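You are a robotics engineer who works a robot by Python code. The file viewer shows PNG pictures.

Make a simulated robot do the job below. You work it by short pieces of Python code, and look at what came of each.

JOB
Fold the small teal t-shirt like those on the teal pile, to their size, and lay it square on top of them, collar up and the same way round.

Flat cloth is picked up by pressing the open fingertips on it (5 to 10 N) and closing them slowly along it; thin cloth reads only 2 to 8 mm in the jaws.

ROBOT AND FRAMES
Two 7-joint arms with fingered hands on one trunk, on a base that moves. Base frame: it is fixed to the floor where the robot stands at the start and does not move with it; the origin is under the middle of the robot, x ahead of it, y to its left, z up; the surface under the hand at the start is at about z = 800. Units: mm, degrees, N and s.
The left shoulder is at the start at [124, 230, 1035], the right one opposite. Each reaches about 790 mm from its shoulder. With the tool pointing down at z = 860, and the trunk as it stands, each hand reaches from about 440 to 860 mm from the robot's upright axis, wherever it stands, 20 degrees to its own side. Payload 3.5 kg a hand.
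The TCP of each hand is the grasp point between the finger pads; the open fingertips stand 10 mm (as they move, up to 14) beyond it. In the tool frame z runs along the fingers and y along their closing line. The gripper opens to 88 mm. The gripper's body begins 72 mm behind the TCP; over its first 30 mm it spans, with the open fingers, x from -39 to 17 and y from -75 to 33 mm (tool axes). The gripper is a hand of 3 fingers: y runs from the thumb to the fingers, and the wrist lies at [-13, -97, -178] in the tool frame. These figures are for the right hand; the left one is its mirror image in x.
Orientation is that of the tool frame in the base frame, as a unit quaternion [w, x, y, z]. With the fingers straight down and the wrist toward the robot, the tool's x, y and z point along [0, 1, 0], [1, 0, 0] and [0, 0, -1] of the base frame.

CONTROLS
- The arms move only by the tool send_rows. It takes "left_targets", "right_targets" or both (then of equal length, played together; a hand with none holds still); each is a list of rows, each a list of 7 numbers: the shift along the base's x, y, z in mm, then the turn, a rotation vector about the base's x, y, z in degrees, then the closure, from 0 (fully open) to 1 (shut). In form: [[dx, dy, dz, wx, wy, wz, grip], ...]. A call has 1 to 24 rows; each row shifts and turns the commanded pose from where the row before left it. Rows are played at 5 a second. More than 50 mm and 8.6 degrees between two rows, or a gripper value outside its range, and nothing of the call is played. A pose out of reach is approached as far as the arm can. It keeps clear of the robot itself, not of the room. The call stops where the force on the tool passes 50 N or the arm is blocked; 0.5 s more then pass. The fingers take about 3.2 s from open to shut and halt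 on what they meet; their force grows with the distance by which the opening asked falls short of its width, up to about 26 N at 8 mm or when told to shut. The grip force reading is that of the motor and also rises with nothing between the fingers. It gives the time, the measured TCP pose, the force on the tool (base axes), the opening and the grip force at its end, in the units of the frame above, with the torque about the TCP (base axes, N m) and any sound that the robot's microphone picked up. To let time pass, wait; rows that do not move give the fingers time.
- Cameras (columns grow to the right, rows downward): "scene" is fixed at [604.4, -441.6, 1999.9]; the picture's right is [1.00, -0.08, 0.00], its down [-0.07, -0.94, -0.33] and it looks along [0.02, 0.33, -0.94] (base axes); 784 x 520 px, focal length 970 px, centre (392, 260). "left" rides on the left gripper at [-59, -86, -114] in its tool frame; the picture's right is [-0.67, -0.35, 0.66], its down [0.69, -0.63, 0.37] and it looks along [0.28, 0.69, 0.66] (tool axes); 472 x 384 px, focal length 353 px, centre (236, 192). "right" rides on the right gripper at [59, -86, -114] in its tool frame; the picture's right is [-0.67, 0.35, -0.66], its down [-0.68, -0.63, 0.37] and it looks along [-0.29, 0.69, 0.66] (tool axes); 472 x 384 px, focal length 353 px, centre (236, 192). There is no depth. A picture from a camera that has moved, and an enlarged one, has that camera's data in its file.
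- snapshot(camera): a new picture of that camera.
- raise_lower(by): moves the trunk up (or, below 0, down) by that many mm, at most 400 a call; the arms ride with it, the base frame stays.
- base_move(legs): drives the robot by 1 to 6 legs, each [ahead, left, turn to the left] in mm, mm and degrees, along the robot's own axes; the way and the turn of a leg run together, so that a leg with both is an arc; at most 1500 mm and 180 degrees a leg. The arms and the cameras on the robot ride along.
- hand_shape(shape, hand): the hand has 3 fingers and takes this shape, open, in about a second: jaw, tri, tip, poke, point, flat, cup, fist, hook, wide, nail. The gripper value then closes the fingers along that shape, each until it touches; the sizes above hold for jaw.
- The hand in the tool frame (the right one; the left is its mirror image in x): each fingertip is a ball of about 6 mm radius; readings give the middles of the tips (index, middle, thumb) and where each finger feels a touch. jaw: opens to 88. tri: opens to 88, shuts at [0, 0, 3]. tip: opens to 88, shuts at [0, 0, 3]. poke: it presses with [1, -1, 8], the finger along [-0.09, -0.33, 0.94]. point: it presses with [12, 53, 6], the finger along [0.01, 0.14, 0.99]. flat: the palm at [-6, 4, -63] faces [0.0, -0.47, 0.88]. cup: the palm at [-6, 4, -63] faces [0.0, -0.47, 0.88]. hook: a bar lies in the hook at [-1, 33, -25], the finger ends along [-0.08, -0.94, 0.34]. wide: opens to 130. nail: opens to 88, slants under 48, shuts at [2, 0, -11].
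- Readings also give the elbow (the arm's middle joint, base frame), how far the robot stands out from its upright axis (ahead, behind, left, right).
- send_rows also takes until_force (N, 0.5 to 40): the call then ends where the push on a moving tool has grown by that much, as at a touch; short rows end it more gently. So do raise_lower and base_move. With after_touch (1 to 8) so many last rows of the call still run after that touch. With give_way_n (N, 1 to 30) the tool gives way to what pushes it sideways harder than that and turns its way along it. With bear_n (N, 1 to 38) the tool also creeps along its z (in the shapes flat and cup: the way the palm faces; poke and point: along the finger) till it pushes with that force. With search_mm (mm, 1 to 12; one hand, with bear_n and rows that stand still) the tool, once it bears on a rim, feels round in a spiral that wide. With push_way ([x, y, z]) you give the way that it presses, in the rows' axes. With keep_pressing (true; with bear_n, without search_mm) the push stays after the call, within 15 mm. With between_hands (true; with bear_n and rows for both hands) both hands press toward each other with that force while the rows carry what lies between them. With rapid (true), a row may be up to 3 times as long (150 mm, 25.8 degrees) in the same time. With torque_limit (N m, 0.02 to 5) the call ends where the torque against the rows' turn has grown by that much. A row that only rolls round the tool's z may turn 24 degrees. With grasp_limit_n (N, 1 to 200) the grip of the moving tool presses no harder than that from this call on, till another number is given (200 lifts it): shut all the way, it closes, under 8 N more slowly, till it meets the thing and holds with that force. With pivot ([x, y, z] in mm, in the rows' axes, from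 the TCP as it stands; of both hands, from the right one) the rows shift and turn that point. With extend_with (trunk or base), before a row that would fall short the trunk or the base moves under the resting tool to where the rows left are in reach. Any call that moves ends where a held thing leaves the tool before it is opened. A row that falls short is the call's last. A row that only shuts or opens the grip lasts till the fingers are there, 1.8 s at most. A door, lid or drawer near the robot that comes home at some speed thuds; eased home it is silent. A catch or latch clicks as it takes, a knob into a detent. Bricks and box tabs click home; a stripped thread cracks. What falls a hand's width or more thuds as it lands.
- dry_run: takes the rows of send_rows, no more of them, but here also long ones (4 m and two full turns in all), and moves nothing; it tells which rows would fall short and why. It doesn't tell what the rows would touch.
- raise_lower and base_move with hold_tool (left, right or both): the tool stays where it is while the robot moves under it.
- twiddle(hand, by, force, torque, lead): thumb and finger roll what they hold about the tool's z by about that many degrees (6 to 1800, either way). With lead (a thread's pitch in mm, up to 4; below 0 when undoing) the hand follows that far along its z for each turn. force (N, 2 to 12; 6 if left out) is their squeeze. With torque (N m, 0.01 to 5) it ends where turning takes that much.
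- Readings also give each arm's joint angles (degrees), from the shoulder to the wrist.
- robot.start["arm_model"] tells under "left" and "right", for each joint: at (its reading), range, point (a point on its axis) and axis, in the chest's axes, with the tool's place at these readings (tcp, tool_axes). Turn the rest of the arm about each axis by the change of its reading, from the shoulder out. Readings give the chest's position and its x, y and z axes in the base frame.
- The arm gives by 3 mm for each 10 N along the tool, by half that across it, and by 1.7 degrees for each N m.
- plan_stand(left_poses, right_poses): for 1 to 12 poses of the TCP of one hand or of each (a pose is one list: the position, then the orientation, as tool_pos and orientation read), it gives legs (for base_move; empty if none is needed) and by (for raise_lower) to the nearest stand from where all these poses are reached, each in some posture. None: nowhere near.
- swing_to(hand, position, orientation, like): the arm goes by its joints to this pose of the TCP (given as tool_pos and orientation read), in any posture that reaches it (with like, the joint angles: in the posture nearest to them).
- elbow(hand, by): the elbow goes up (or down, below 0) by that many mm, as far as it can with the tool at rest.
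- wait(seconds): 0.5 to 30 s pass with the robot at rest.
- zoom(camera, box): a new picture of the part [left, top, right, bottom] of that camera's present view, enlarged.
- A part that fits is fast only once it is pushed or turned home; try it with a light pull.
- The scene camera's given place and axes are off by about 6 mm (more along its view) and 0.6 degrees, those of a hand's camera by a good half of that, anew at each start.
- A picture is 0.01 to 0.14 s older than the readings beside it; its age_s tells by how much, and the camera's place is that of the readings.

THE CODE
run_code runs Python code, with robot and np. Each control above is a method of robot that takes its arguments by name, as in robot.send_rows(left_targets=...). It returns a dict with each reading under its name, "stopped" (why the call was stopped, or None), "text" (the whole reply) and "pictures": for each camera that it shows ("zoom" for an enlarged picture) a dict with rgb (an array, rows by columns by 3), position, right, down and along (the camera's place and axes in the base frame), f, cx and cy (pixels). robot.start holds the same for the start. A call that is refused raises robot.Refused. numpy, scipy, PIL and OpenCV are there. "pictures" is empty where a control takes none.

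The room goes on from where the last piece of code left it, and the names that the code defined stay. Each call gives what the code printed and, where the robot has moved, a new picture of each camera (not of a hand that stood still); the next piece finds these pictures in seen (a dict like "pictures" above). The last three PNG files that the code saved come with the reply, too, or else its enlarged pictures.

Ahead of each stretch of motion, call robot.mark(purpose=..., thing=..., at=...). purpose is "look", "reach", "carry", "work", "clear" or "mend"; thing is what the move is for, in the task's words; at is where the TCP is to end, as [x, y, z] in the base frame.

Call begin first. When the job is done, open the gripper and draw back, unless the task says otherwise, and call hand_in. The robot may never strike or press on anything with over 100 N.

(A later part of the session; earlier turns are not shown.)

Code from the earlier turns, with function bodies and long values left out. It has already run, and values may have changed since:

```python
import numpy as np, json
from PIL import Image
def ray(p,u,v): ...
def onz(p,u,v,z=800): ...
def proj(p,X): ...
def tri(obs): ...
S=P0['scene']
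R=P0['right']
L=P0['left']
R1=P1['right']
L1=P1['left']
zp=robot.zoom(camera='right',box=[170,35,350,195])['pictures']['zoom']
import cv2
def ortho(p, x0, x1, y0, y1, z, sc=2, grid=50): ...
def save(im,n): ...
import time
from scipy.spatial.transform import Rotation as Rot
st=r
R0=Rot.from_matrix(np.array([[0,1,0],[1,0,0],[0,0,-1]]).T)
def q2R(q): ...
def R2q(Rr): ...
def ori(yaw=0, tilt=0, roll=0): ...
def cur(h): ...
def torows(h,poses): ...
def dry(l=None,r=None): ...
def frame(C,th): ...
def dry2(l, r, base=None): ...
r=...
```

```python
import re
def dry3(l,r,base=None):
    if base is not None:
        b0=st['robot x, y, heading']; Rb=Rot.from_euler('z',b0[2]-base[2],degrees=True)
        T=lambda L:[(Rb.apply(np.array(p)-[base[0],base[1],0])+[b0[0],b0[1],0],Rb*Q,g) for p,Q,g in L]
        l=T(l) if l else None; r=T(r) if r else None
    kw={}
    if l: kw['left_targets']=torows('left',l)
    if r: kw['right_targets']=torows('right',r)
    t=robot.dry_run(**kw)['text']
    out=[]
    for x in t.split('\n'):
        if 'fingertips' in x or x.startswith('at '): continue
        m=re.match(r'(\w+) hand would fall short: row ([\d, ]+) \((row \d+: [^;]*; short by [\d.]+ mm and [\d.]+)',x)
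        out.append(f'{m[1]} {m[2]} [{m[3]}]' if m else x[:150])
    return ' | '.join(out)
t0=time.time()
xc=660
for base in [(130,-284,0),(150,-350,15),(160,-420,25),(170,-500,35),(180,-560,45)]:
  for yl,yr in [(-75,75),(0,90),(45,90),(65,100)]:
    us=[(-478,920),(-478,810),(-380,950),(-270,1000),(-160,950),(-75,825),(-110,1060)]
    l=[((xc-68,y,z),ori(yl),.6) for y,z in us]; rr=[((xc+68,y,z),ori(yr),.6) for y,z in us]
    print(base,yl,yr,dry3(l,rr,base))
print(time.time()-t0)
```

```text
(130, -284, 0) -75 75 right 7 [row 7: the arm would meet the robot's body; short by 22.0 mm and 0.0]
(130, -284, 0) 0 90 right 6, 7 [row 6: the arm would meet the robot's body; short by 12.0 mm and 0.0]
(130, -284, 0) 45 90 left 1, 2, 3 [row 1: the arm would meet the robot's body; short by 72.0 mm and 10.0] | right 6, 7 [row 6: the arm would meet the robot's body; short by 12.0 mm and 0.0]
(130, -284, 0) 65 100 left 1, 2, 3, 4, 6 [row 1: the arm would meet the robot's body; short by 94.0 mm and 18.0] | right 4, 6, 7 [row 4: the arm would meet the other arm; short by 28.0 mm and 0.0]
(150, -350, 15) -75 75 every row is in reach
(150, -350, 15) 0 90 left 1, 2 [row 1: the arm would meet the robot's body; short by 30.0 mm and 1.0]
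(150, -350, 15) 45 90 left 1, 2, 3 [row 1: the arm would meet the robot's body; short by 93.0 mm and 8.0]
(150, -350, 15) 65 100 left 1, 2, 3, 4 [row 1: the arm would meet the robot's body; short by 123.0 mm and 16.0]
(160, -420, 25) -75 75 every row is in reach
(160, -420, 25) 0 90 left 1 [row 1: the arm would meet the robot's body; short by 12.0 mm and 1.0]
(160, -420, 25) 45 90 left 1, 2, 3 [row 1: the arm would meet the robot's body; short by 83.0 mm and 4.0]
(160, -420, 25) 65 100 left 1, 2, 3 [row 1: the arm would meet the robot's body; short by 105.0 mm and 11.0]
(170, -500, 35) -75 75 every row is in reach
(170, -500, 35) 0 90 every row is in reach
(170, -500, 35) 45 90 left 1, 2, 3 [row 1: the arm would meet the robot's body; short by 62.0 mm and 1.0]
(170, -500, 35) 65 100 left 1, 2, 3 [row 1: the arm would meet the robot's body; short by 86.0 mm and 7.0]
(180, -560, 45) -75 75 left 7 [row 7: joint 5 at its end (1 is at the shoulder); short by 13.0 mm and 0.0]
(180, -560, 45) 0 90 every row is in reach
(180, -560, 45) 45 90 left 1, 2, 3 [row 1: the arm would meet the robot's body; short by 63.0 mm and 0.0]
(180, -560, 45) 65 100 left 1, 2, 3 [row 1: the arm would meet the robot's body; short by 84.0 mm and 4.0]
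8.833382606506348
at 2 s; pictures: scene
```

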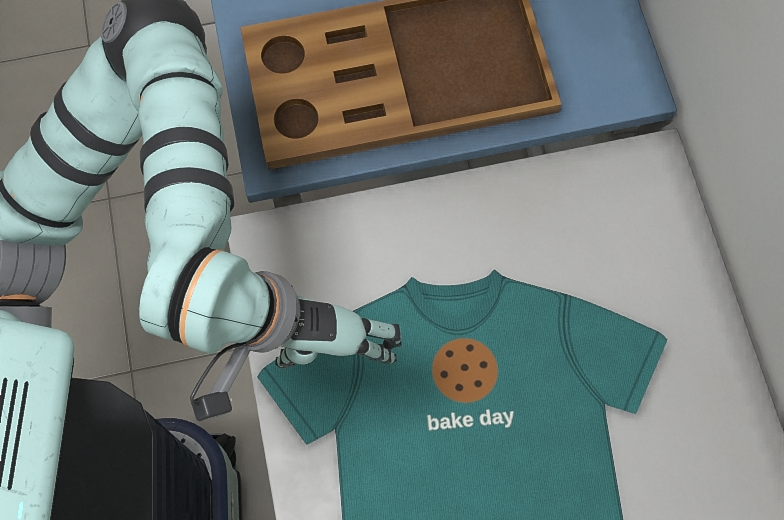

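```python
for xc in (720,770):
 for base in [(150,-284,8),(165,-350,20),(170,-420,30),(150,-284,30)]:
  for yl,yr in [(-75,75),(0,90),(45,90),(65,100)]:
    us=[(-478,920),(-478,810),(-380,950),(-270,1000),(-160,950),(-75,825),(-110,1060)]
    l=[((xc-68,y,z),ori(yl),.6) for y,z in us]; rr=[((xc+68,y,z),ori(yr),.6) for y,z in us]
    print(xc,base,yl,yr,dry3(l,rr,base))
for base in [(200,-675,0),(240,-675,0)]:
  for yl,yr in [(-20,20),(-45,10),(-80,10)]:
    us=[(800,1120,0),(1060,1100,30),(960,980,30),(865,875,20)]
    l=[((x,-607,z),Rot.from_euler('y',-t,degrees=True)*ori(yl),1) for x,z,t in us]; rr=[((x,-743,z),Rot.from_euler('y',-t,degrees=True)*ori(yr),1) for x,z,t in us]
    print(base,yl,yr,dry3(l,rr,base))
for x0,z0,t0_ in [(900,1160,25),(930,1160,35),(950,1160,45)]:
    path=[(806,808,0),(850,1000,15),(x0,z0,t0_),(740,980,20),(560,818,0)]
    print(x0,dry3([((x,-85,z),ori(0,t),1) for x,z,t in path],[((x,-474,z),ori(0,t),1) for x,z,t in path]))
```

```text
720 (150, -284, 8) -75 75 every row is in reach
720 (150, -284, 8) 0 90 left 1, 2 [row 1: the arm would meet the robot's body; short by 57.0 mm and 1.0] | right 7 [row 7: the arm is stretched; short by 72.0 mm and 0.0]
720 (150, -284, 8) 45 90 left 1, 2, 3 [row 1: the arm would meet the robot's body; short by 124.0 mm and 12.0] | right 7 [row 7: the arm is stretched; short by 72.0 mm and 0.0]
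720 (150, -284, 8) 65 100 left 1, 2, 3, 4 [row 1: the arm would meet the robot's body; short by 143.0 mm and 21.0] | right 6, 7 [row 6: the arm is stretched; short by 42.0 mm and 0.0]
720 (165, -350, 20) -75 75 every row is in reach
720 (165, -350, 20) 0 90 left 1, 2, 3 [row 1: the arm would meet the robot's body; short by 86.0 mm and 4.0]
720 (165, -350, 20) 45 90 left 1, 2, 3, 4 [row 1: the arm would meet the robot's body; short by 133.0 mm and 7.0]
720 (165, -350, 20) 65 100 left 1, 2, 3, 4 [row 1: the arm would meet the robot's body; short by 152.0 mm and 16.0]
720 (170, -420, 30) -75 75 left 1 [row 1: the arm would meet the robot's body; short by 7.0 mm and 2.0]
720 (170, -420, 30) 0 90 left 1, 2, 3 [row 1: the arm would meet the robot's body; short by 79.0 mm and 5.0]
720 (170, -420, 30) 45 90 left 1, 2, 3, 4 [row 1: the arm would meet the robot's body; short by 128.0 mm and 4.0]
720 (170, -420, 30) 65 100 left 1, 2, 3, 4 [row 1: the arm would meet the robot's body; short by 147.0 mm and 13.0]
720 (150, -284, 30) -75 75 left 1, 2, 3, 4 [row 1: the arm would meet the robot's body; short by 153.0 mm and 29.0]
720 (150, -284, 30) 0 90 left 1, 2, 3, 4 [row 1: the arm would meet the robot's body; short by 223.0 mm and 12.0]
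720 (150, -284, 30) 45 90 left 1, 2, 3, 4, 5 [row 1: the arm would meet the robot's body; short by 254.0 mm and 7.0]
720 (150, -284, 30) 65 100 left 1, 2, 3, 4, 5, 6 [row 1: the arm would meet the robot's body; short by 271.0 mm and 17.0] | right 2, 3 [row 2: joint 3, 5 at its end (1 is at the shoulder); short by 49.0 mm and 0.0]
770 (150, -284, 8) -75 75 left 1 [row 1: the arm would meet the robot's body; short by 4.0 mm and 1.0] | right 6, 7 [row 6: the arm is stretched; short by 61.0 mm and 0.0]
770 (150, -284, 8) 0 90 left 1, 2, 3 [row 1: the arm would meet the robot's body; short by 79.0 mm and 2.0] | right 5, 6, 7 [row 5: the arm is stretched; short by 28.0 mm and 0.0]
770 (150, -284, 8) 45 90 left 1, 2, 3, 4 [row 1: the arm would meet the robot's body; short by 138.0 mm and 13.0] | right 5, 6, 7 [row 5: the arm is stretched; short by 28.0 mm and 0.0]
770 (150, -284, 8) 65 100 left 1, 2, 3, 4 [row 1: the arm would meet the robot's body; short by 155.0 mm and 23.0] | right 4, 5, 6, 7 [row 4: the arm would meet the other arm; short by 33.0 mm and 0.0]
770 (165, -350, 20) -75 75 left 1, 2 [row 1: the arm would meet the robot's body; short by 28.0 mm and 6.0] | right 7 [row 7: the arm is stretched; short by 21.0 mm and 0.0]
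770 (165, -350, 20) 0 90 left 1, 2, 3 [row 1: the arm would meet the robot's body; short by 98.0 mm and 5.0] | right 6, 7 [row 6: the arm is stretched; short by 24.0 mm and 0.0]
770 (165, -350, 20) 45 90 left 1, 2, 3, 4 [row 1: the arm would meet the robot's body; short by 151.0 mm and 9.0] | right 6, 7 [row 6: the arm is stretched; short by 24.0 mm and 0.0]
770 (165, -350, 20) 65 100 left 1, 2, 3, 4 [row 1: the arm would meet the robot's body; short by 169.0 mm and 17.0] | right 6, 7 [row 6: the arm is stretched; short by 76.0 mm and 0.0]
770 (170, -420, 30) -75 75 left 1, 2, 3 [row 1: the arm would meet the robot's body; short by 40.0 mm and 10.0]
770 (170, -420, 30) 0 90 left 1, 2, 3 [row 1: the arm would meet the robot's body; short by 100.0 mm and 7.0] | right 6, 7 [row 6: the arm is stretched; short by 7.0 mm and 0.0]
770 (170, -420, 30) 45 90 left 1, 2, 3, 4 [row 1: the arm would meet the robot's body; short by 151.0 mm and 5.0] | right 6, 7 [row 6: the arm is stretched; short by 7.0 mm and 0.0]
770 (170, -420, 30) 65 100 left 1, 2, 3, 4 [row 1: the arm would meet the robot's body; short by 169.0 mm and 14.0] | right 6, 7 [row 6: the arm is stretched; short by 48.0 mm and 0.0]
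770 (150, -284, 30) -75 75 left 1, 2, 3, 4, 5 [row 1: the arm would meet the robot's body; short by 178.0 mm and 33.0] | right 2 [row 2: joint 5 at its end (1 is at the shoulder); short by 11.0 mm and 0.0]
770 (150, -284, 30) 0 90 left 1, 2, 3, 4 [row 1: the arm would meet the robot's body; short by 244.0 mm and 14.0] | right 1, 2, 3 [row 1: joint 5 at its end (1 is at the shoulder); short by 23.0 mm and 6.0]
770 (150, -284, 30) 45 90 left 1, 2, 3, 4, 5, 6 [row 1: the arm would meet the robot's body; short by 275.0 mm and 7.0] | right 1, 2, 3 [row 1: joint 5 at its end (1 is at the shoulder); short by 23.0 mm and 6.0]
770 (150, -284, 30) 65 100 left 1, 2, 3, 4, 5, 6, 7 [row 1: the arm would meet the robot's body; short by 288.0 mm and 18.0] | right 1, 2, 3, 4 [row 1: joint 5 at its end (1 is at the shoulder); short by 35.0 mm and 11.0]
(200, -675, 0) -20 20 left 2 [row 2: the arm is stretched; short by 32.0 mm and 4.0] | right 2 [row 2: the arm is stretched; short by 29.0 mm and 3.0]
(200, -675, 0) -45 10 left 2, 3 [row 2: the arm is stretched; short by 70.0 mm and 8.0] | right 2 [row 2: the arm is stretched; short by 24.0 mm and 3.0]
(200, -675, 0) -80 10 left 2, 3 [row 2: the arm is stretched; short by 171.0 mm and 19.0] | right 2 [row 2: the arm is stretched; short by 24.0 mm and 3.0]
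(240, -675, 0) -20 20 every row is in reach
(240, -675, 0) -45 10 left 2 [row 2: the arm is stretched; short by 4.0 mm and 0.0]
(240, -675, 0) -80 10 left 2, 3 [row 2: the arm is stretched; short by 100.0 mm and 11.0]
900 every row is in reach
930 every row is in reach
950 every row is in reach
at 2 s; pictures: scene
```

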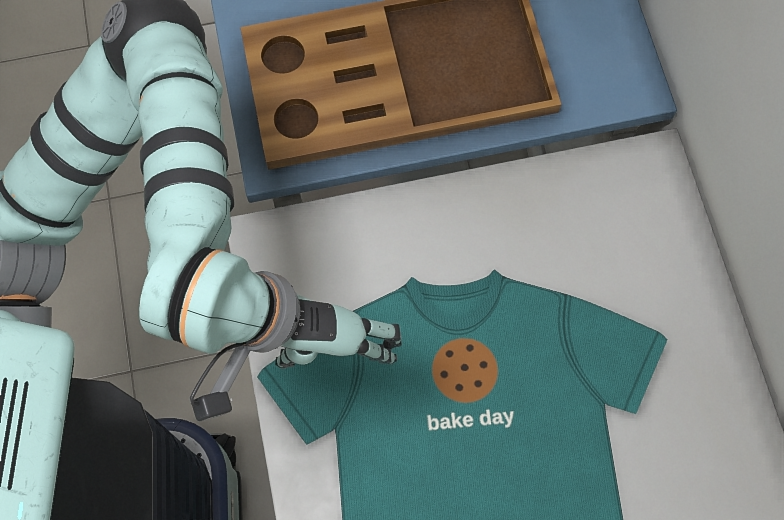

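```python
from scipy.spatial.transform import Slerp
from scipy.interpolate import PchipInterpolator, CubicSpline
G={'left':0.,'right':0.}
def path(h,wps,n,ease=True,ts=None):
    # wps: list of (pos,Rot,grip); smooth path from the present pose in n rows
    p,Q=cur(h); P=[p]+[np.array(w[0],float) for w in wps]; Qs=[Q]+[w[1] for w in wps]; gs=[G[h]]+[w[2] for w in wps]
    if ts is None:
        d=[max(np.linalg.norm(P[i+1]-P[i]),5.8*np.degrees((Qs[i+1]*Qs[i].inv()).magnitude()),1e-3) for i in range(len(wps))]
        ts=np.r_[0,np.cumsum(d)]
    ts=np.array(ts,float)/ts[-1]
    u=np.arange(1,n+1)/n
    if ease: u=0.5*u+0.5*(3*u**2-2*u**3)
    u=np.clip(u,0,1)
    pos=PchipInterpolator(ts,np.array(P))(u); rot=Slerp(ts,Rot.concatenate(Qs))(u); g=np.interp(u,ts,gs)
    return [(pos[i],rot[i],float(g[i])) for i in range(n)]
KEYS=['tool_pos','wrist_force','opening','grip_force','fingertips']
def show(r,hands=('left','right')):
    print('stopped',r['stopped'],'clock',r['clock'])
    for h in hands: print(h,*[f"{k}={r[h+'_'+k]}" for k in KEYS])
    for x in r['text'].split('\n'):
        if not re.match(r'(left_|right_|clock|trunk travel|stands out|chest |robot x)',x) or 'touch' in x: print('  >',x)
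def send(l=None,r=None,**kw):
    global st
    if l: kw['left_targets']=torows('left',l)
    if r: kw['right_targets']=torows('right',r)
    st=robot.send_rows(**kw)
    if l: G['left']=l[-1][2]
    if r: G['right']=r[-1][2]
    show(st); return st
robot.mark(purpose='reach',thing='small teal t-shirt',at=[765,-85,890])
l=path('left',[((765,-85,890),ori(),.3)],10); rr=path('right',[((765,-474,890),ori(),.3)],10)
print(dry3(l,rr))
send(l,rr);
```

```text
every row is in reach
stopped None clock 5.7
left tool_pos=[763.6, -82.8, 891.7] wrist_force=[-1.1, 1.1, 0.0] opening=62.9 grip_force=0.0 fingertips=[[-4.5, 36.1, 4.1], [8.5, 36.6, 3.4], [0.0, -37.5, 2.7]]
right tool_pos=[763.4, -472.3, 892.3] wrist_force=[1.5, 0.4, -1.3] opening=59.8 grip_force=0.1 fingertips=[[5.8, 36.5, 4.2], [-9.5, 36.8, 2.6], [0.0, -36.4, 2.5]]
  > left joints allow a turn about the tool's z of: [110.0, -100.0]
  > right joints allow a turn about the tool's z of: [100.0, -110.0]
at 6 s; pictures: scene, right, left
```

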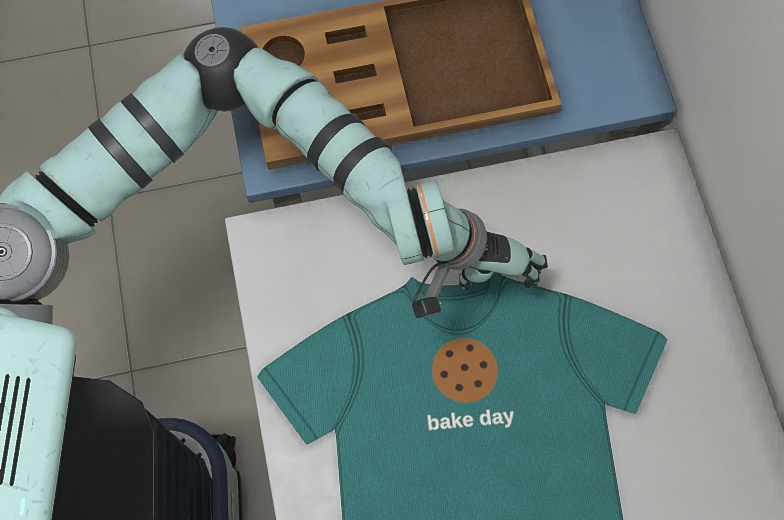

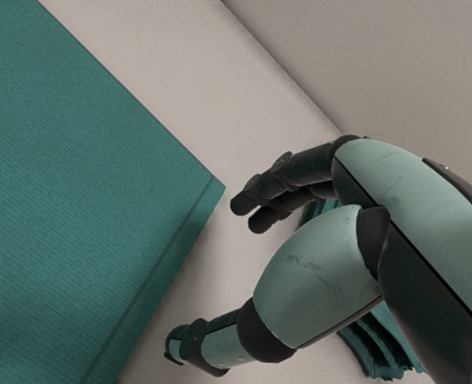

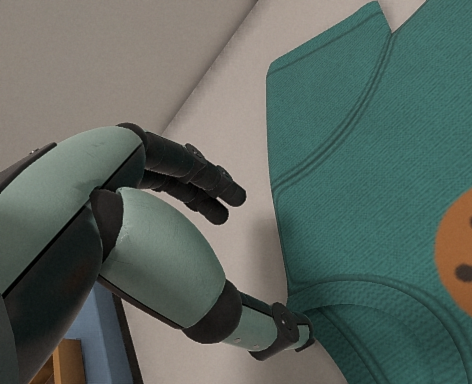

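```python
P2=dict(seen); R2=P2['right'];L2=P2['left'];S2=P2['scene']
def tips(h,r=None):
    r=r or st
    p=np.array(r[h+'_tool_pos']);Q=q2R(r[h+'_orientation']); return [p+Q.apply(t) for t in r[h+'_fingertips']]
def marked(p,pts,k=3):
    im=cv2.resize(p['rgb'],None,fx=k,fy=k,interpolation=cv2.INTER_CUBIC)
    for X in pts:
        u=proj(p,X); rad=6*p['f']/((np.array(X)-p['position'])@p['along'])
        cv2.circle(im,(int(u[0]*k),int(u[1]*k)),int(rad*k),(255,0,0),1)
    return im
a=marked(R2,tips('right'))[400:1152,400:1000]; b=marked(L2,tips('left'))[400:1152,500:1100]
save(np.hstack([b,a]),'m.png')
save(np.hstack([ortho(L2,660,1000,-260,-20,803,2.5),ortho(R2,660,1000,-560,-320,803,2.5)]),'o1.png')
zs=robot.zoom(camera='scene',box=[440,225,590,325])['pictures']['zoom']
save(marked(zs,tips('left'),1),'zs.png')
print('hemF',tri([(R2,226,187),(R1,150,55),(R,290,157)]),onz(R2,226,187,803),onz(R1,150,55,803),onz(R,290,157,803))
print('apF',tri([(L2,392,35),(L1,301,150)]),onz(L2,392,35,803))
```

```text
hemF (array([ 887.6, -493.1,  801.6]), [array([1.1, 1.9]), array([-0. , -0.1]), array([-0.5, -0.8])]) [ 886.9 -490.8  803. ] [ 885.9 -493.4  803. ] [ 884.8 -493.9  803. ]
apF (array([ 898. , -225.6,  795.2]), [array([-1.3, -0.9]), array([0.6, 0.4])]) [ 888.2 -222.3  803. ]
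at 6 s; pictures: m.png, o1.png, zs.png
```

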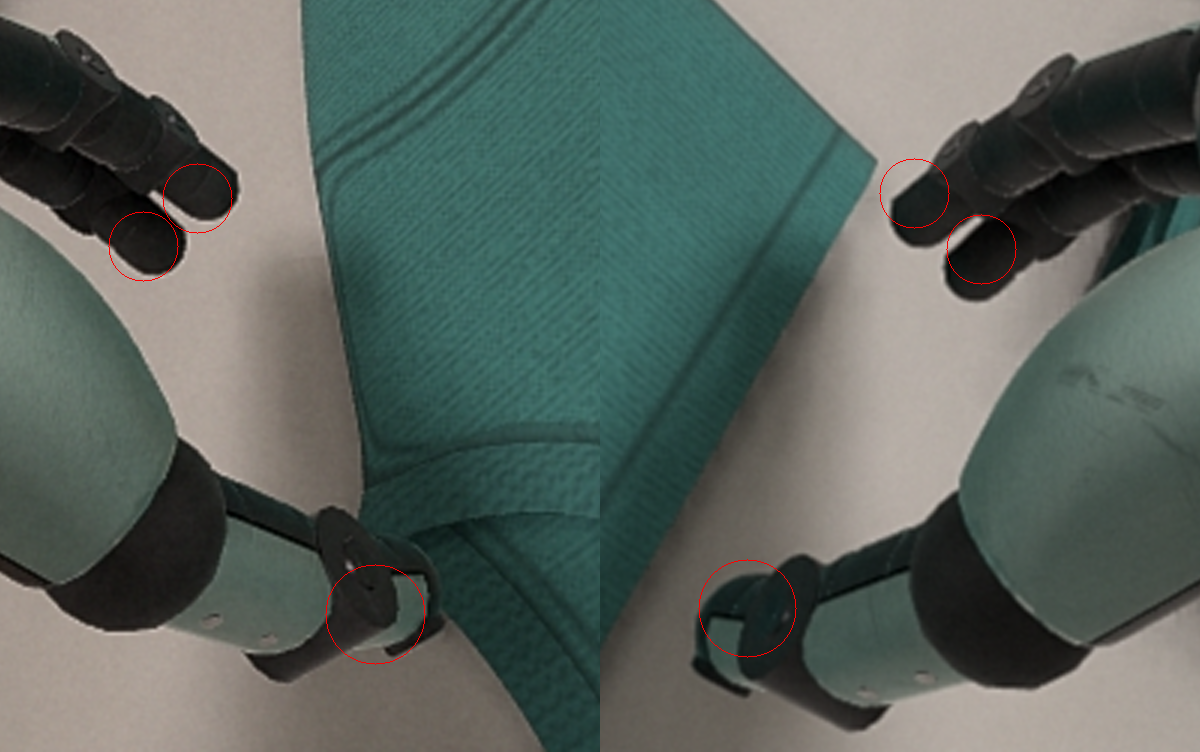

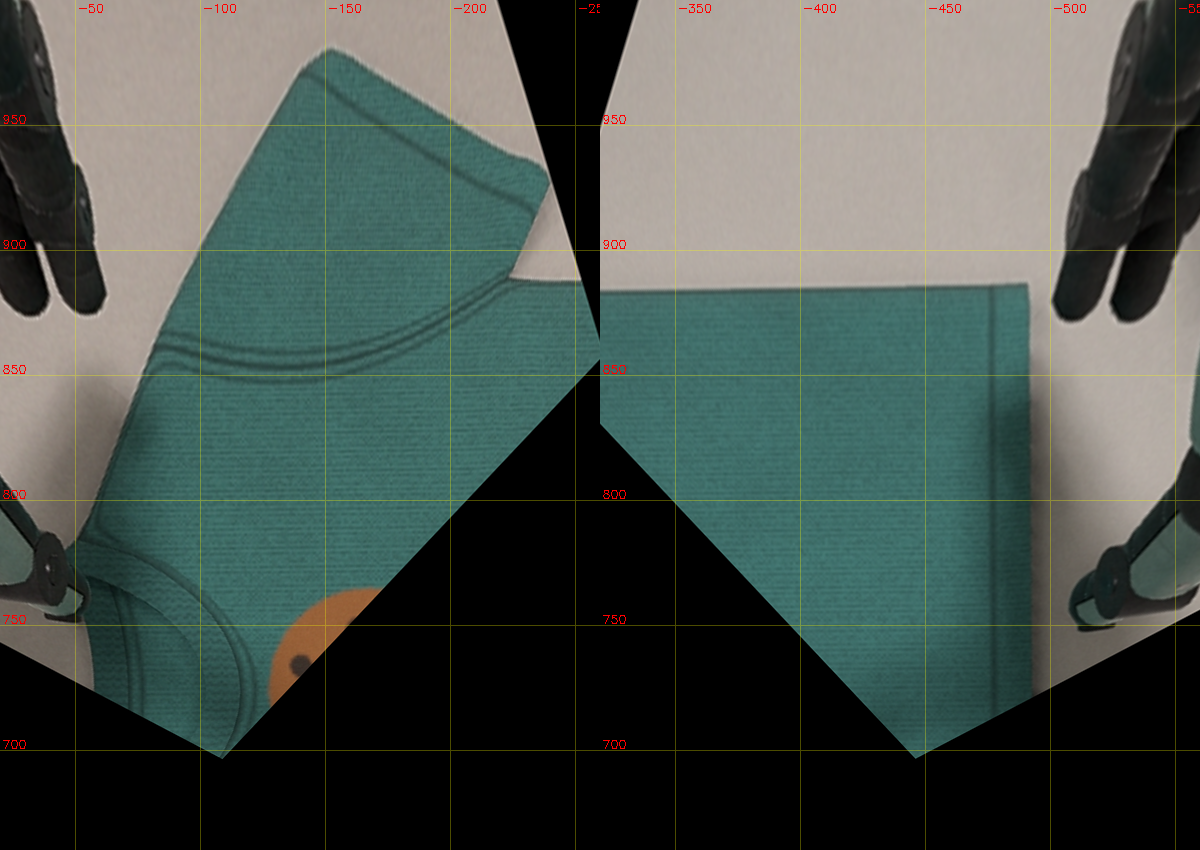

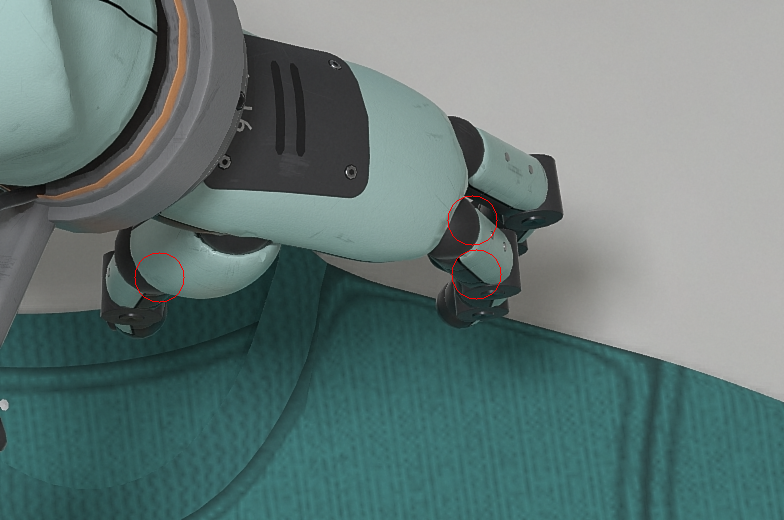

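```python
from scipy.optimize import least_squares
def corr(p,e):
    B=np.array([p['right'],p['down'],p['along']]).T
    B2=B@Rot.from_rotvec(e[3:],degrees=True).as_matrix()
    q=dict(p); q['position']=np.array(p['position'])+B@e[:3]; q['right'],q['down'],q['along']=B2.T
    return q
def cookie(p):
    im=p['rgb'].astype(int); m=((im[...,0]>im[...,1]+25)&(im[...,1]>im[...,2])).astype('u1')
    return m
def chips(p,near):
    # centre of the dark chip nearest to a pixel
    im=p['rgb'][...,0].astype(float); u,v=map(int,near); w=im[v-5:v+6,u-5:u+6]; w=np.clip((w.max()+w.min())/2-w,0,None)
    vv,uu=np.mgrid[v-5:v+6,u-5:u+6]; return (w*uu).sum()/w.sum()+.5,(w*vv).sum()/w.sum()+.5
print(chips(S,(465,367)),chips(R,(101,51)),chips(L,(451,52)),chips(L1,(333,250)))
OB={ 'chip':[('scene',S,*chips(S,(465,367))),('right',R,*chips(R,(101,51))),('left',L,*chips(L,(451,52))),('left',L1,*chips(L1,(333,250)))],
 'apN':[('scene',S,335.5,430),('right',R,49,160)],
 'apF':[('scene',S,606,405),('right',R,191,44.5),('left',L1,301,150),('left',L2,392,35)],
 'colF':[('scene',S,494.5,269.3),('left',L,353,109),('left',L1,252,277)],
 'colN':[('scene',S,412,276.7),('left',L,402,147)],
 'hemF':[('right',R2,226,187),('right',R1,150,55),('right',R,289,156.5),('left',L1,435,17)],
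 'hemN':[('right',R,225.5,305.5)],
 'slF1':[('scene',S,667,338),('left',L1,248,152),('left',L2,270,63)],
 'slF2':[('scene',S,637,413),('right',R,206.5,44),('left',L1,297,132)]}
tl,tr=tips('left'),tips('right')
FIX=[('left',L2,tl[0],236.7,197.3,2.5),('left',L2,tl[1],218.3,214.3,2.5),('right',R2,tr[0],240.7,205,2.5),('right',R2,tr[1],258.7,223.3,2.5),('scene',zs,tl[0],459,304,5),('scene',zs,tl[2],143,312,8)]
names=list(OB); ci={'scene':0,'left':1,'right':2}
def res(x):
    E=x[:18].reshape(3,6); X=x[18:].reshape(-1,3); out=[]
    out+=list(E[0]/[5,5,8,.5,.5,.5])+list(E[1]/[2.5,2.5,3,.3,.3,.3])+list(E[2]/[2.5,2.5,3,.3,.3,.3])
    for n,P in zip(names,X):
        for c,p,u,v in OB[n]: out+=list((proj(corr(p,E[ci[c]]),P)-[u,v])/0.8)
        out.append((P[2]-803)/(6 if n.startswith('sl') else 2))
    for c,p,P,u,v,sg in FIX: out+=list((proj(corr(p,E[ci[c]]),P)-[u,v])/sg)
    return np.array(out)
x0=np.r_[np.zeros(18),np.concatenate([onz(OB[n][0][1],*OB[n][0][2:],803) for n in names])]
sol=least_squares(res,x0); E=sol.x[:18].reshape(3,6); print(np.round(E,2).tolist(),sol.cost)
for n,P in zip(names,sol.x[18:].reshape(-1,3)): print(n,P)
def C(name,p): return corr(p,E[ci[name]])
```

```text
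(np.float64(464.66238471673256), np.float64(367.54249011857706)) (np.float64(101.40279465370595), np.float64(51.26306196840826)) (np.float64(448.80321285140565), np.float64(55.64859437751004)) (np.float64(329.605459057072), np.float64(250.78411910669976))
[[0.91, -2.77, 4.35, 0.21, 0.19, 0.33], [-2.44, -0.14, -5.09, -0.21, 0.09, 0.17], [-0.14, -2.62, -1.72, 0.26, -0.17, -0.07]] 12.647414113653987
chip [ 721.4 -165.2  803.2]
apN [ 554.  -230.1  802. ]
apF [ 891.6 -224.7  800.8]
colF [773.9 -39.1 803.2]
colN [665.8 -40.3 803.6]
hemF [ 889.5 -487.5  802.9]
hemN [ 561.1 -489.9  803. ]
slF1 [ 979.7 -150.2  806.6]
slF2 [ 927.3 -239.7  803.1]
at 6 s; pictures: none, as the robot has not moved
```

```python
robot.mark(purpose='reach',thing='small teal t-shirt',at=[807,-88,813])
l=path('left',[((802,-88,850),ori(),.3),((807.5,-88,820),ori(),.3)],5); rr=path('right',[((806,-470,850),ori(),.3),((812,-470,820),ori(),.3)],5)
send(l,rr)
def still(n,g): return [[0,0,0,0,0,0,g]]*n
st=robot.send_rows(left_targets=still(5,.3),right_targets=still(5,.3),bear_n=7,keep_pressing=True); show(st)
```

```text
stopped None clock 7.2
left tool_pos=[807.6, -88.3, 819.5] wrist_force=[-1.5, 0.6, 0.1] opening=62.9 grip_force=0.0 fingertips=[[-4.5, 36.1, 4.1], [8.5, 36.6, 3.4], [-0.4, -37.6, 3.1]]
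right tool_pos=[812.0, -469.8, 819.9] wrist_force=[1.5, 1.2, -1.6] opening=59.8 grip_force=0.1 fingertips=[[5.8, 36.5, 4.2], [-9.5, 36.8, 2.6], [0.0, -36.4, 2.5]]
  > left joints allow a turn about the tool's z of: [80.0, -90.0]
  > right joints allow a turn about the tool's z of: [90.0, -80.0]
stopped None clock 8.7
left tool_pos=[807.2, -88.2, 810.9] wrist_force=[-0.5, 0.3, 3.9] opening=62.9 grip_force=0.1 fingertips=[[-4.5, 36.1, 4.1], [8.5, 36.6, 3.4], [-0.7, -36.6, 3.3]]
right tool_pos=[811.8, -469.9, 811.0] wrist_force=[2.1, -1.1, 9.4] opening=61.9 grip_force=0.0 fingertips=[[4.2, 37.1, 4.8], [-9.5, 36.8, 2.6], [0.0, -36.4, 2.5]]
  > left joints allow a turn about the tool's z of: [80.0, -90.0]
  > right joints allow a turn about the tool's z of: [90.0, -80.0]
at 9 s; pictures: scene, right, left
```

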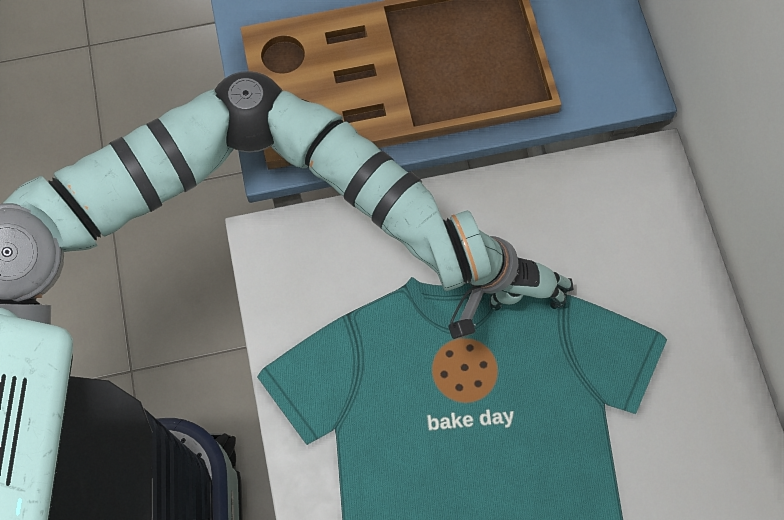

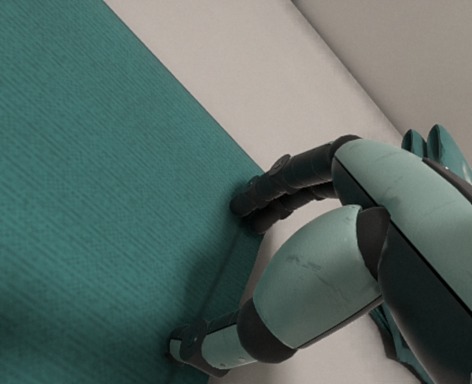

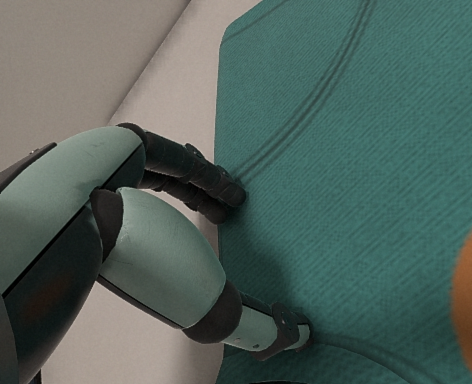

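```python
robot.mark(purpose='work',thing='small teal t-shirt',at=[807,-88,811])
rows=still(2,.3)+[[0,0,0,0,0,0,float(g)] for g in np.linspace(.35,1,14)]+still(3,1)
st=robot.send_rows(left_targets=rows,right_targets=rows,bear_n=7); G.update(left=1,right=1); show(st)
print(st['text'])
```

```text
stopped None clock 17.1
left tool_pos=[807.1, -89.0, 810.1] wrist_force=[-0.8, -0.6, 6.8] opening=6.8 grip_force=25.9 fingertips=[[-4.3, 9.0, 1.9], [9.6, 8.8, 2.2], [-0.7, -4.1, 1.3]]
right tool_pos=[811.5, -469.6, 810.6] wrist_force=[2.9, 1.3, 7.8] opening=6.5 grip_force=26.4 fingertips=[[3.5, 7.7, 2.1], [-8.8, 8.5, 2.0], [-0.2, -4.4, 0.4]]
  > left joints allow a turn about the tool's z of: [80.0, -90.0]
  > right joints allow a turn about the tool's z of: [90.0, -80.0]
clock: 17.1
left_tool_pos: [807.1, -89.0, 810.1]
left_orientation: [0.004, 0.71, 0.704, 0.001]
left_wrist_force: [-0.8, -0.6, 6.8]
left_mean force: [-0.35, 1.14, 6.59]
left_ft_torque: [-0.13, -0.16, 0.05]
left_opening: 6.8
left_grip_force: 25.9
left_shape: jaw
left_fingertips: [[-4.3, 9.0, 1.9], [9.6, 8.8, 2.2], [-0.7, -4.1, 1.3]]
left_joint angles: [92.0, 56.7, -69.6, 82.2, 79.3, -72.6, 73.4]
left_elbow: [485.0, 108.0, 1006.9]
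right_tool_pos: [811.5, -469.6, 810.6]
right_orientation: [0.002, 0.707, 0.707, 0.002]
right_wrist_force: [2.9, 1.3, 7.8]
right_mean force: [1.75, 0.36, 6.63]
right_ft_torque: [0.0, 0.37, -0.08]
right_opening: 6.5
right_grip_force: 26.4
right_shape: jaw
right_fingertips: [[3.5, 7.7, 2.1], [-8.8, 8.5, 2.0], [-0.2, -4.4, 0.4]]
right_joint angles: [78.3, 46.0, -42.4, 80.0, 70.9, -89.7, 69.4]
right_elbow: [485.0, -652.0, 935.0]
left joints allow a turn about the tool's z of: [80.0, -90.0]
right joints allow a turn about the tool's z of: [90.0, -80.0]
trunk travel left (down, up): [-107.0, 347.0]
robot x, y, heading: [100.9, -284.3, -0.2]
stands out: [750.0, 250.0, 460.0, 440.0]
chest position: [167.5, -283.9, 1017.9]
chest axes: [[0.9495, 0.0003, -0.3138], [-0.0004, 1.0, -0.0001], [0.3138, 0.0003, 0.9495]]
at 17 s; pictures: scene, right, left
```

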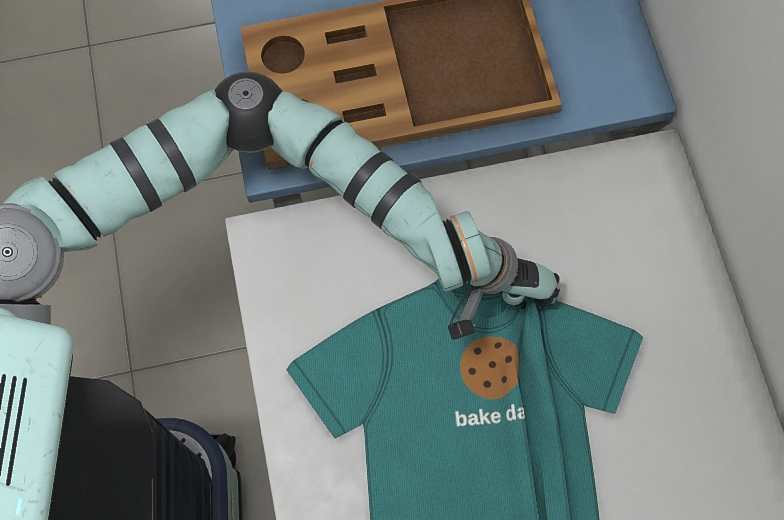

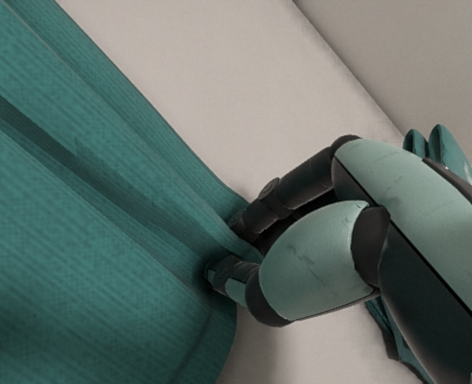

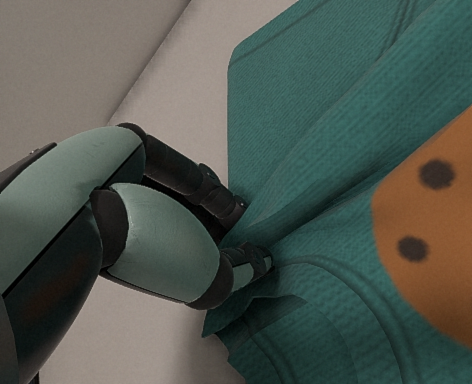

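```python
P3=dict(seen)
a=robot.zoom(camera='left',box=[170,160,350,360])['pictures']['zoom']['rgb']
b=robot.zoom(camera='right',box=[130,160,310,360])['pictures']['zoom']['rgb']
def bright(im,g=.6): return (255*(im/255.)**g).astype('u1')
save(cv2.resize(bright(np.hstack([a,b])),None,fx=1.5,fy=1.5,interpolation=cv2.INTER_CUBIC),'a.png')
c=robot.zoom(camera='scene',box=[400,270,660,520])['pictures']['zoom']['rgb']; save(bright(c,.8),'c.png')
```

```text
at 17 s; pictures: a.png, c.png
```

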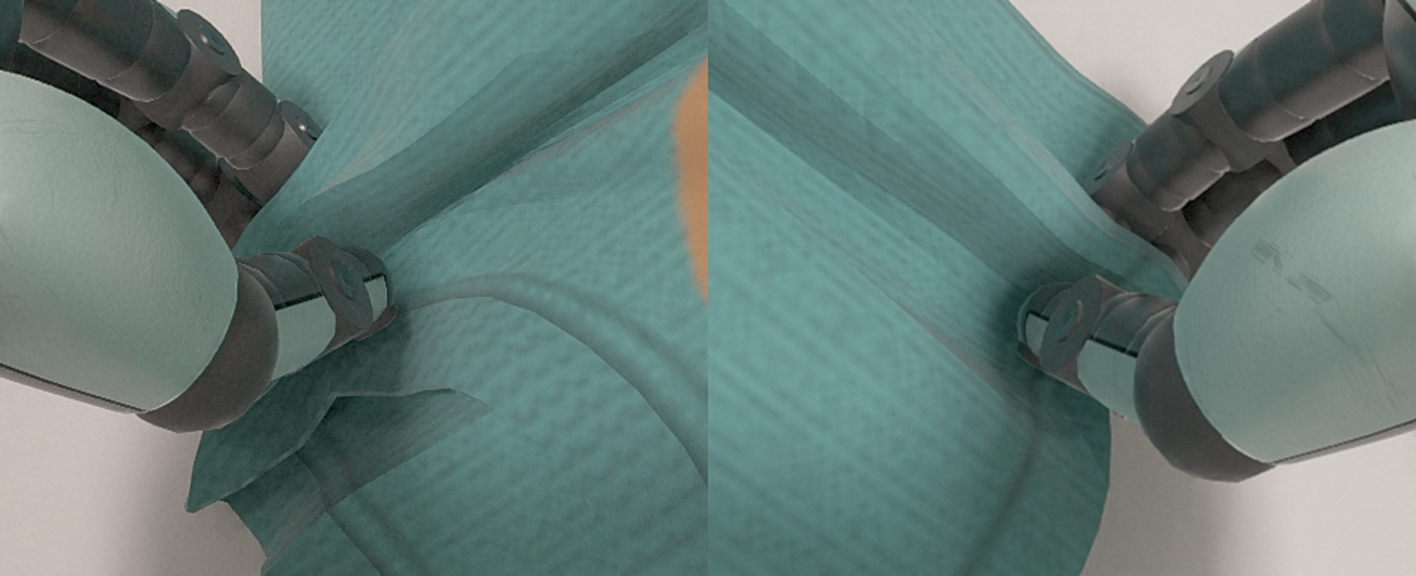

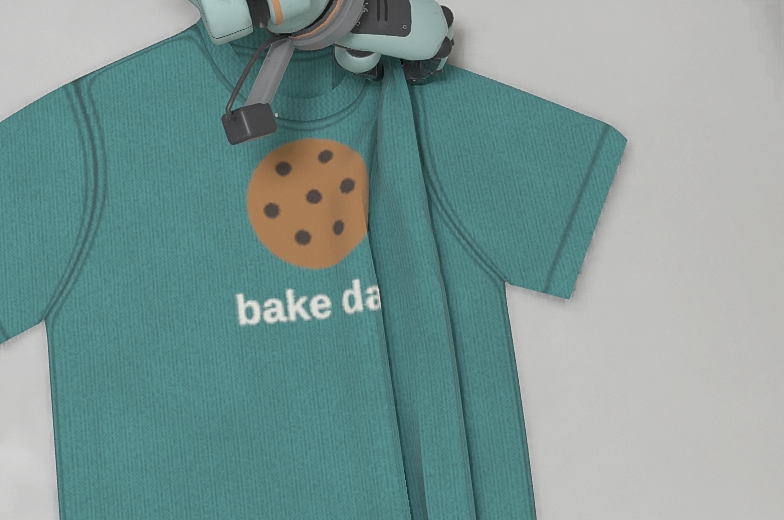

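```python
robot.mark(purpose='work',thing='small teal t-shirt',at=[940,-88,1145])
W=[(815,870,3),(860,1010,18),(940,1145,38)]
l=path('left',[((x,-87.5,z),ori(0,t),1) for x,z,t in W],20); rr=path('right',[((x+2,-471,z),ori(0,t),1) for x,z,t in W],20)
print(dry3(l,rr))
send(l,rr);
```

```text
every row is in reach
stopped None clock 22.2
left tool_pos=[940.8, -86.2, 1141.7] wrist_force=[-1.5, 3.4, -0.8] opening=5.8 grip_force=25.5 fingertips=[[-5.9, 9.7, 3.1], [8.7, 9.0, 2.9], [-1.8, -4.7, 0.6]]
right tool_pos=[942.4, -470.9, 1141.4] wrist_force=[2.3, -0.9, -1.5] opening=5.1 grip_force=26.3 fingertips=[[3.9, 9.1, 2.8], [-7.5, 7.7, 2.3], [0.6, -3.0, -0.4]]
  > left joints allow a turn about the tool's z of: [30.0, -40.0]
  > right joints allow a turn about the tool's z of: [40.0, -30.0]
at 22 s; pictures: scene, right, left
```

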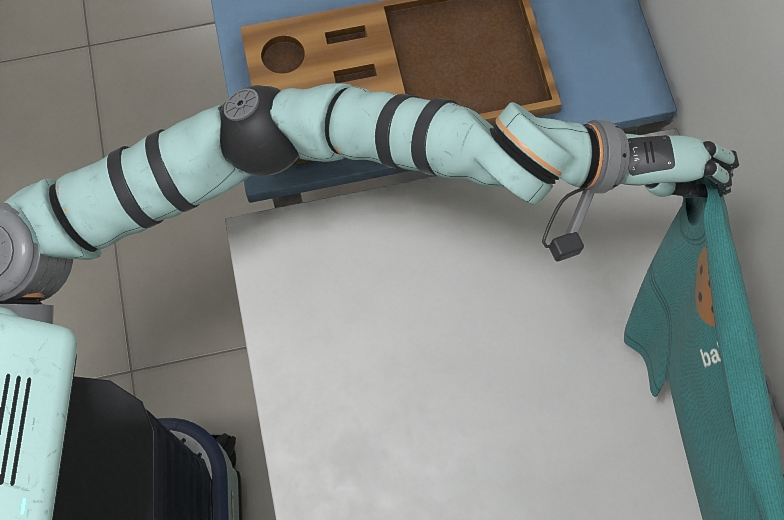

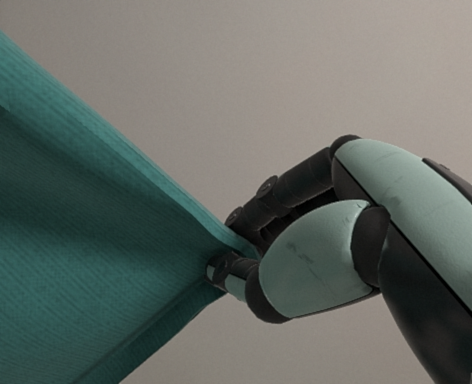

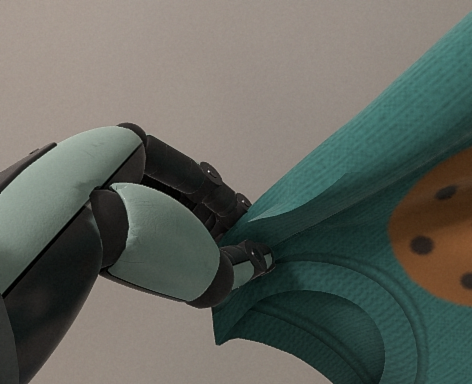

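```python
P4=dict(seen); S4=C('scene',P4['scene'])
c=robot.zoom(camera='scene',box=[570,170,784,430])['pictures']['zoom']['rgb']; save(bright(c,.9),'c.png')
for z in (803,820,840,860,880): print(z,onz(S4,624,340,z),onz(S4,655,397,z),onz(S4,669,378,z+50))
```

```text
803 [ 926.4 -146.1  803. ] [ 953.  -221.6  803. ] [ 959.2 -209.2  853. ]
820 [ 921.8 -150.2  820. ] [ 948.1 -224.7  820. ] [ 953.9 -212.6  870. ]
840 [ 916.4 -155.1  840. ] [ 942.3 -228.3  840. ] [ 947.7 -216.6  890. ]
860 [ 911.1 -160.   860. ] [ 936.4 -231.9  860. ] [ 941.6 -220.6  910. ]
880 [ 905.7 -164.9  880. ] [ 930.6 -235.5  880. ] [ 935.4 -224.6  930. ]
at 23 s; pictures: c.png
```

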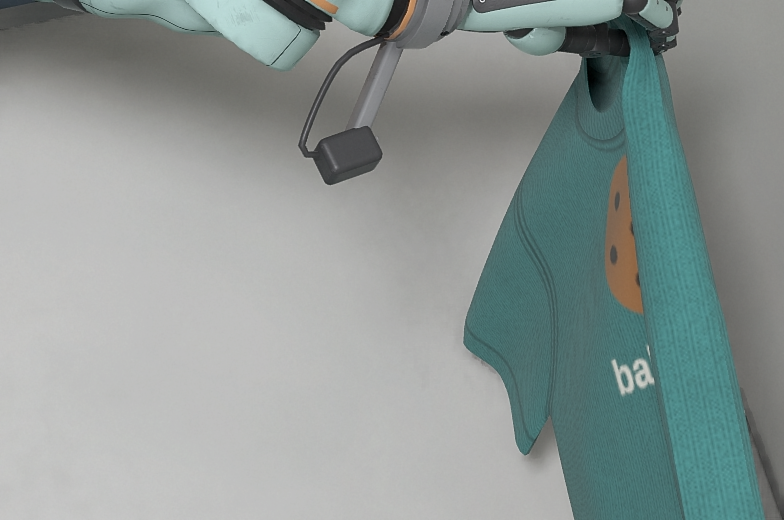

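```python
robot.mark(purpose='work',thing='small teal t-shirt',at=[590,-88,820])
W=[(922,1118,36),(850,1068,32),(760,992,26),(670,905,19),(590,820,12)]
l=path('left',[((x,-87,z),ori(0,t),1) for x,z,t in W],24); rr=path('right',[((x+2,-471,z),ori(0,t),1) for x,z,t in W],24)
d=dry3(l,rr); print(d)
if d.startswith('every'): send(l,rr)
```

```text
every row is in reach
stopped None clock 28.8
left tool_pos=[589.3, -87.3, 819.9] wrist_force=[-1.4, 1.3, 1.0] opening=5.1 grip_force=25.8 fingertips=[[-6.0, 9.1, 3.3], [8.4, 8.4, 2.8], [-1.8, -4.7, 0.6]]
right tool_pos=[591.9, -471.0, 819.7] wrist_force=[2.4, -1.6, 0.8] opening=4.8 grip_force=25.6 fingertips=[[5.4, 9.5, 2.7], [-8.1, 5.4, 0.8], [1.7, -3.4, 1.2]]
  > left joints allow a turn about the tool's z of: [320.0, -30.0]
  > right joints allow a turn about the tool's z of: [20.0, -320.0]
at 29 s; pictures: scene, right, left
```

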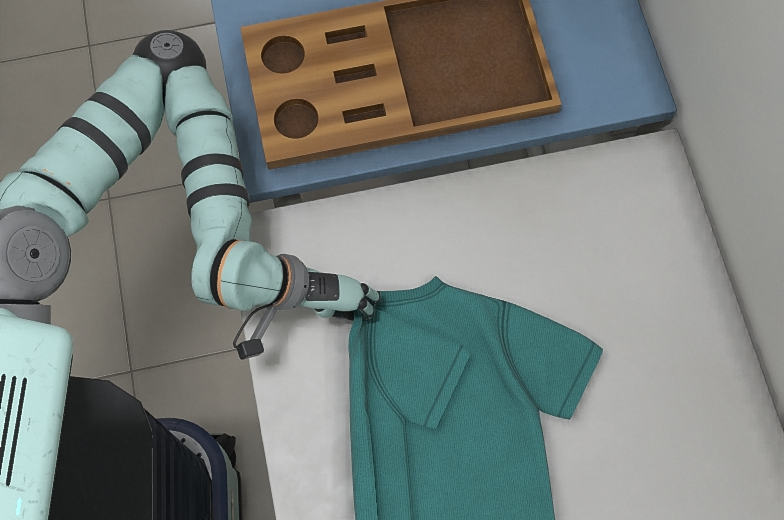

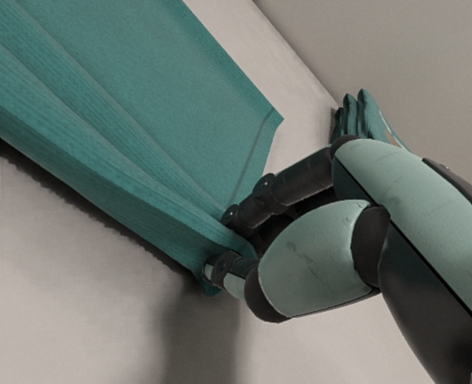

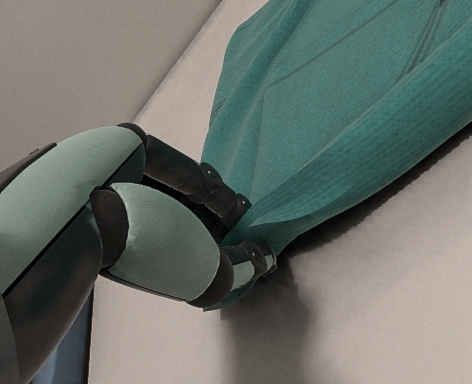

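```python
robot.mark(purpose='clear',thing='small teal t-shirt',at=[600,-88,920])
def seq(y,dx):
    out=[]
    for i in range(1,8):
        u=i/7; out.append(((590+dx-26*u,y,820+2*u),ori(0,12-8*u),1-.55*u))
    for x,z,t in [(556,826,2),(551,836,0),(551,854,0),(560,880,0),(580,905,0),(605,922,0),(630,930,0)]: out.append(((x+dx,y,z),ori(0,t),.45))
    return out
l=seq(-87,0); rr=seq(-471,2)
d=dry3(l,rr); print(d)
if d.startswith('every'): send(l,rr)
```

```text
every row is in reach
stopped None clock 32.2
left tool_pos=[629.9, -86.9, 930.3] wrist_force=[-0.4, 1.0, 0.4] opening=46.9 grip_force=0.0 fingertips=[[-4.8, 28.9, 3.0], [8.9, 29.9, 3.2], [-0.1, -31.5, 1.2]]
right tool_pos=[632.3, -471.2, 930.3] wrist_force=[2.4, -0.1, -0.7] opening=46.9 grip_force=0.1 fingertips=[[4.5, 29.9, 2.7], [-10.4, 30.1, 3.3], [-0.3, -30.8, 3.1]]
  > left joints allow a turn about the tool's z of: [110.0, -50.0]
  > right joints allow a turn about the tool's z of: [50.0, -110.0]
  > the left forearm leant on something, up to 39 N
at 32 s; pictures: scene, right, left
```

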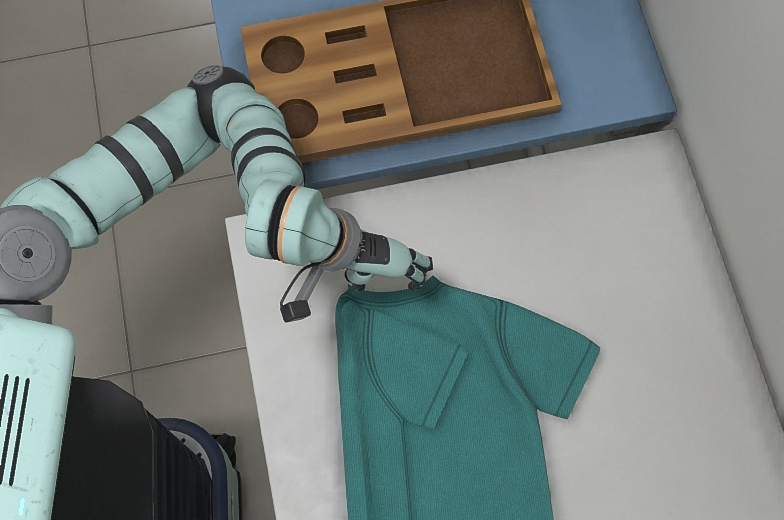

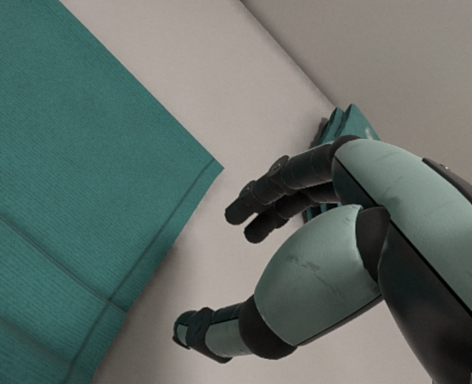

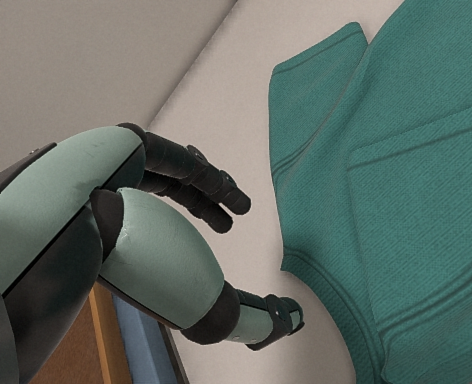

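```python
P5=dict(seen); print(st['text'])
Sc,Lc,L1c=C('scene',S),C('left',L),C('left',L1)
print('tray near corner',tri([(Sc,267,163),(Lc,386,339)]))
print('tray far corner',tri([(Sc,561,104),(Lc,220,157)]))
print('blue near corner',tri([(Sc,247,197),(Lc,440,352)]))
print('blue far corner',tri([(Sc,677,113),(Lc,209,117)]))
d=np.abs(P5['scene']['rgb'].astype(int)-S['rgb']).max(2).astype('u1')
save(np.clip(d.astype(int)*4,0,255).astype('u1'),'d.png')
save(np.hstack([ortho(C('scene',P5['scene']),500,950,-400,0,806,2),ortho(C('right',P5['right']),500,950,-540,-280,806,2)]),'o1.png')
```

```text
clock: 32.2
left_tool_pos: [629.9, -86.9, 930.3]
left_orientation: [0.001, 0.706, 0.708, 0.002]
left_wrist_force: [-0.4, 1.0, 0.4]
left_ft_torque: [-0.1, 0.04, -0.02]
left_opening: 46.9
left_grip_force: 0.0
left_shape: jaw
left_fingertips: [[-4.8, 28.9, 3.0], [8.9, 29.9, 3.2], [-0.1, -31.5, 1.2]]
left_joint angles: [71.6, 59.0, -21.4, 125.6, 110.5, -139.0, 112.5]
left_elbow: [445.0, 151.0, 953.0]
right_tool_pos: [632.3, -471.2, 930.3]
right_orientation: [0.002, 0.708, 0.706, 0.001]
right_wrist_force: [2.4, -0.1, -0.7]
right_ft_torque: [-0.06, 0.55, 0.02]
right_opening: 46.9
right_grip_force: 0.1
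right_shape: jaw
right_fingertips: [[4.5, 29.9, 2.7], [-10.4, 30.1, 3.3], [-0.3, -30.8, 3.1]]
right_joint angles: [75.2, 61.1, -26.8, 125.1, 108.5, -133.6, 112.0]
right_elbow: [448.0, -720.0, 970.0]
left joints allow a turn about the tool's z of: [110.0, -50.0]
right joints allow a turn about the tool's z of: [50.0, -110.0]
the left forearm leant on something, up to 39 N
trunk travel left (down, up): [-107.0, 347.0]
robot x, y, heading: [100.9, -284.3, -0.2]
stands out: [590.0, 250.0, 510.0, 510.0]
chest position: [168.6, -284.1, 1017.4]
chest axes: [[0.949, 0.0004, -0.3153], [-0.0004, 1.0, 0.0], [0.3153, 0.0001, 0.949]]
tray near corner (array([487.1, 118.7, 838.4]), [array([-0.7,  1.5]), array([-2.3, -0. ])])
tray far corner (array([884. , 173.5, 844.4]), [array([ 0. , -0.5]), array([ 0.3, -0.1])])
blue near corner (array([456.5,  87.3, 808.5]), [array([-0.1,  0.2]), array([-0.4, -0.1])])
blue far corner (array([1046.9,  161.8,  815.3]), [array([-0. , -0.1]), array([ 0., -0.])])
at 32 s; pictures: d.png, o1.png
```

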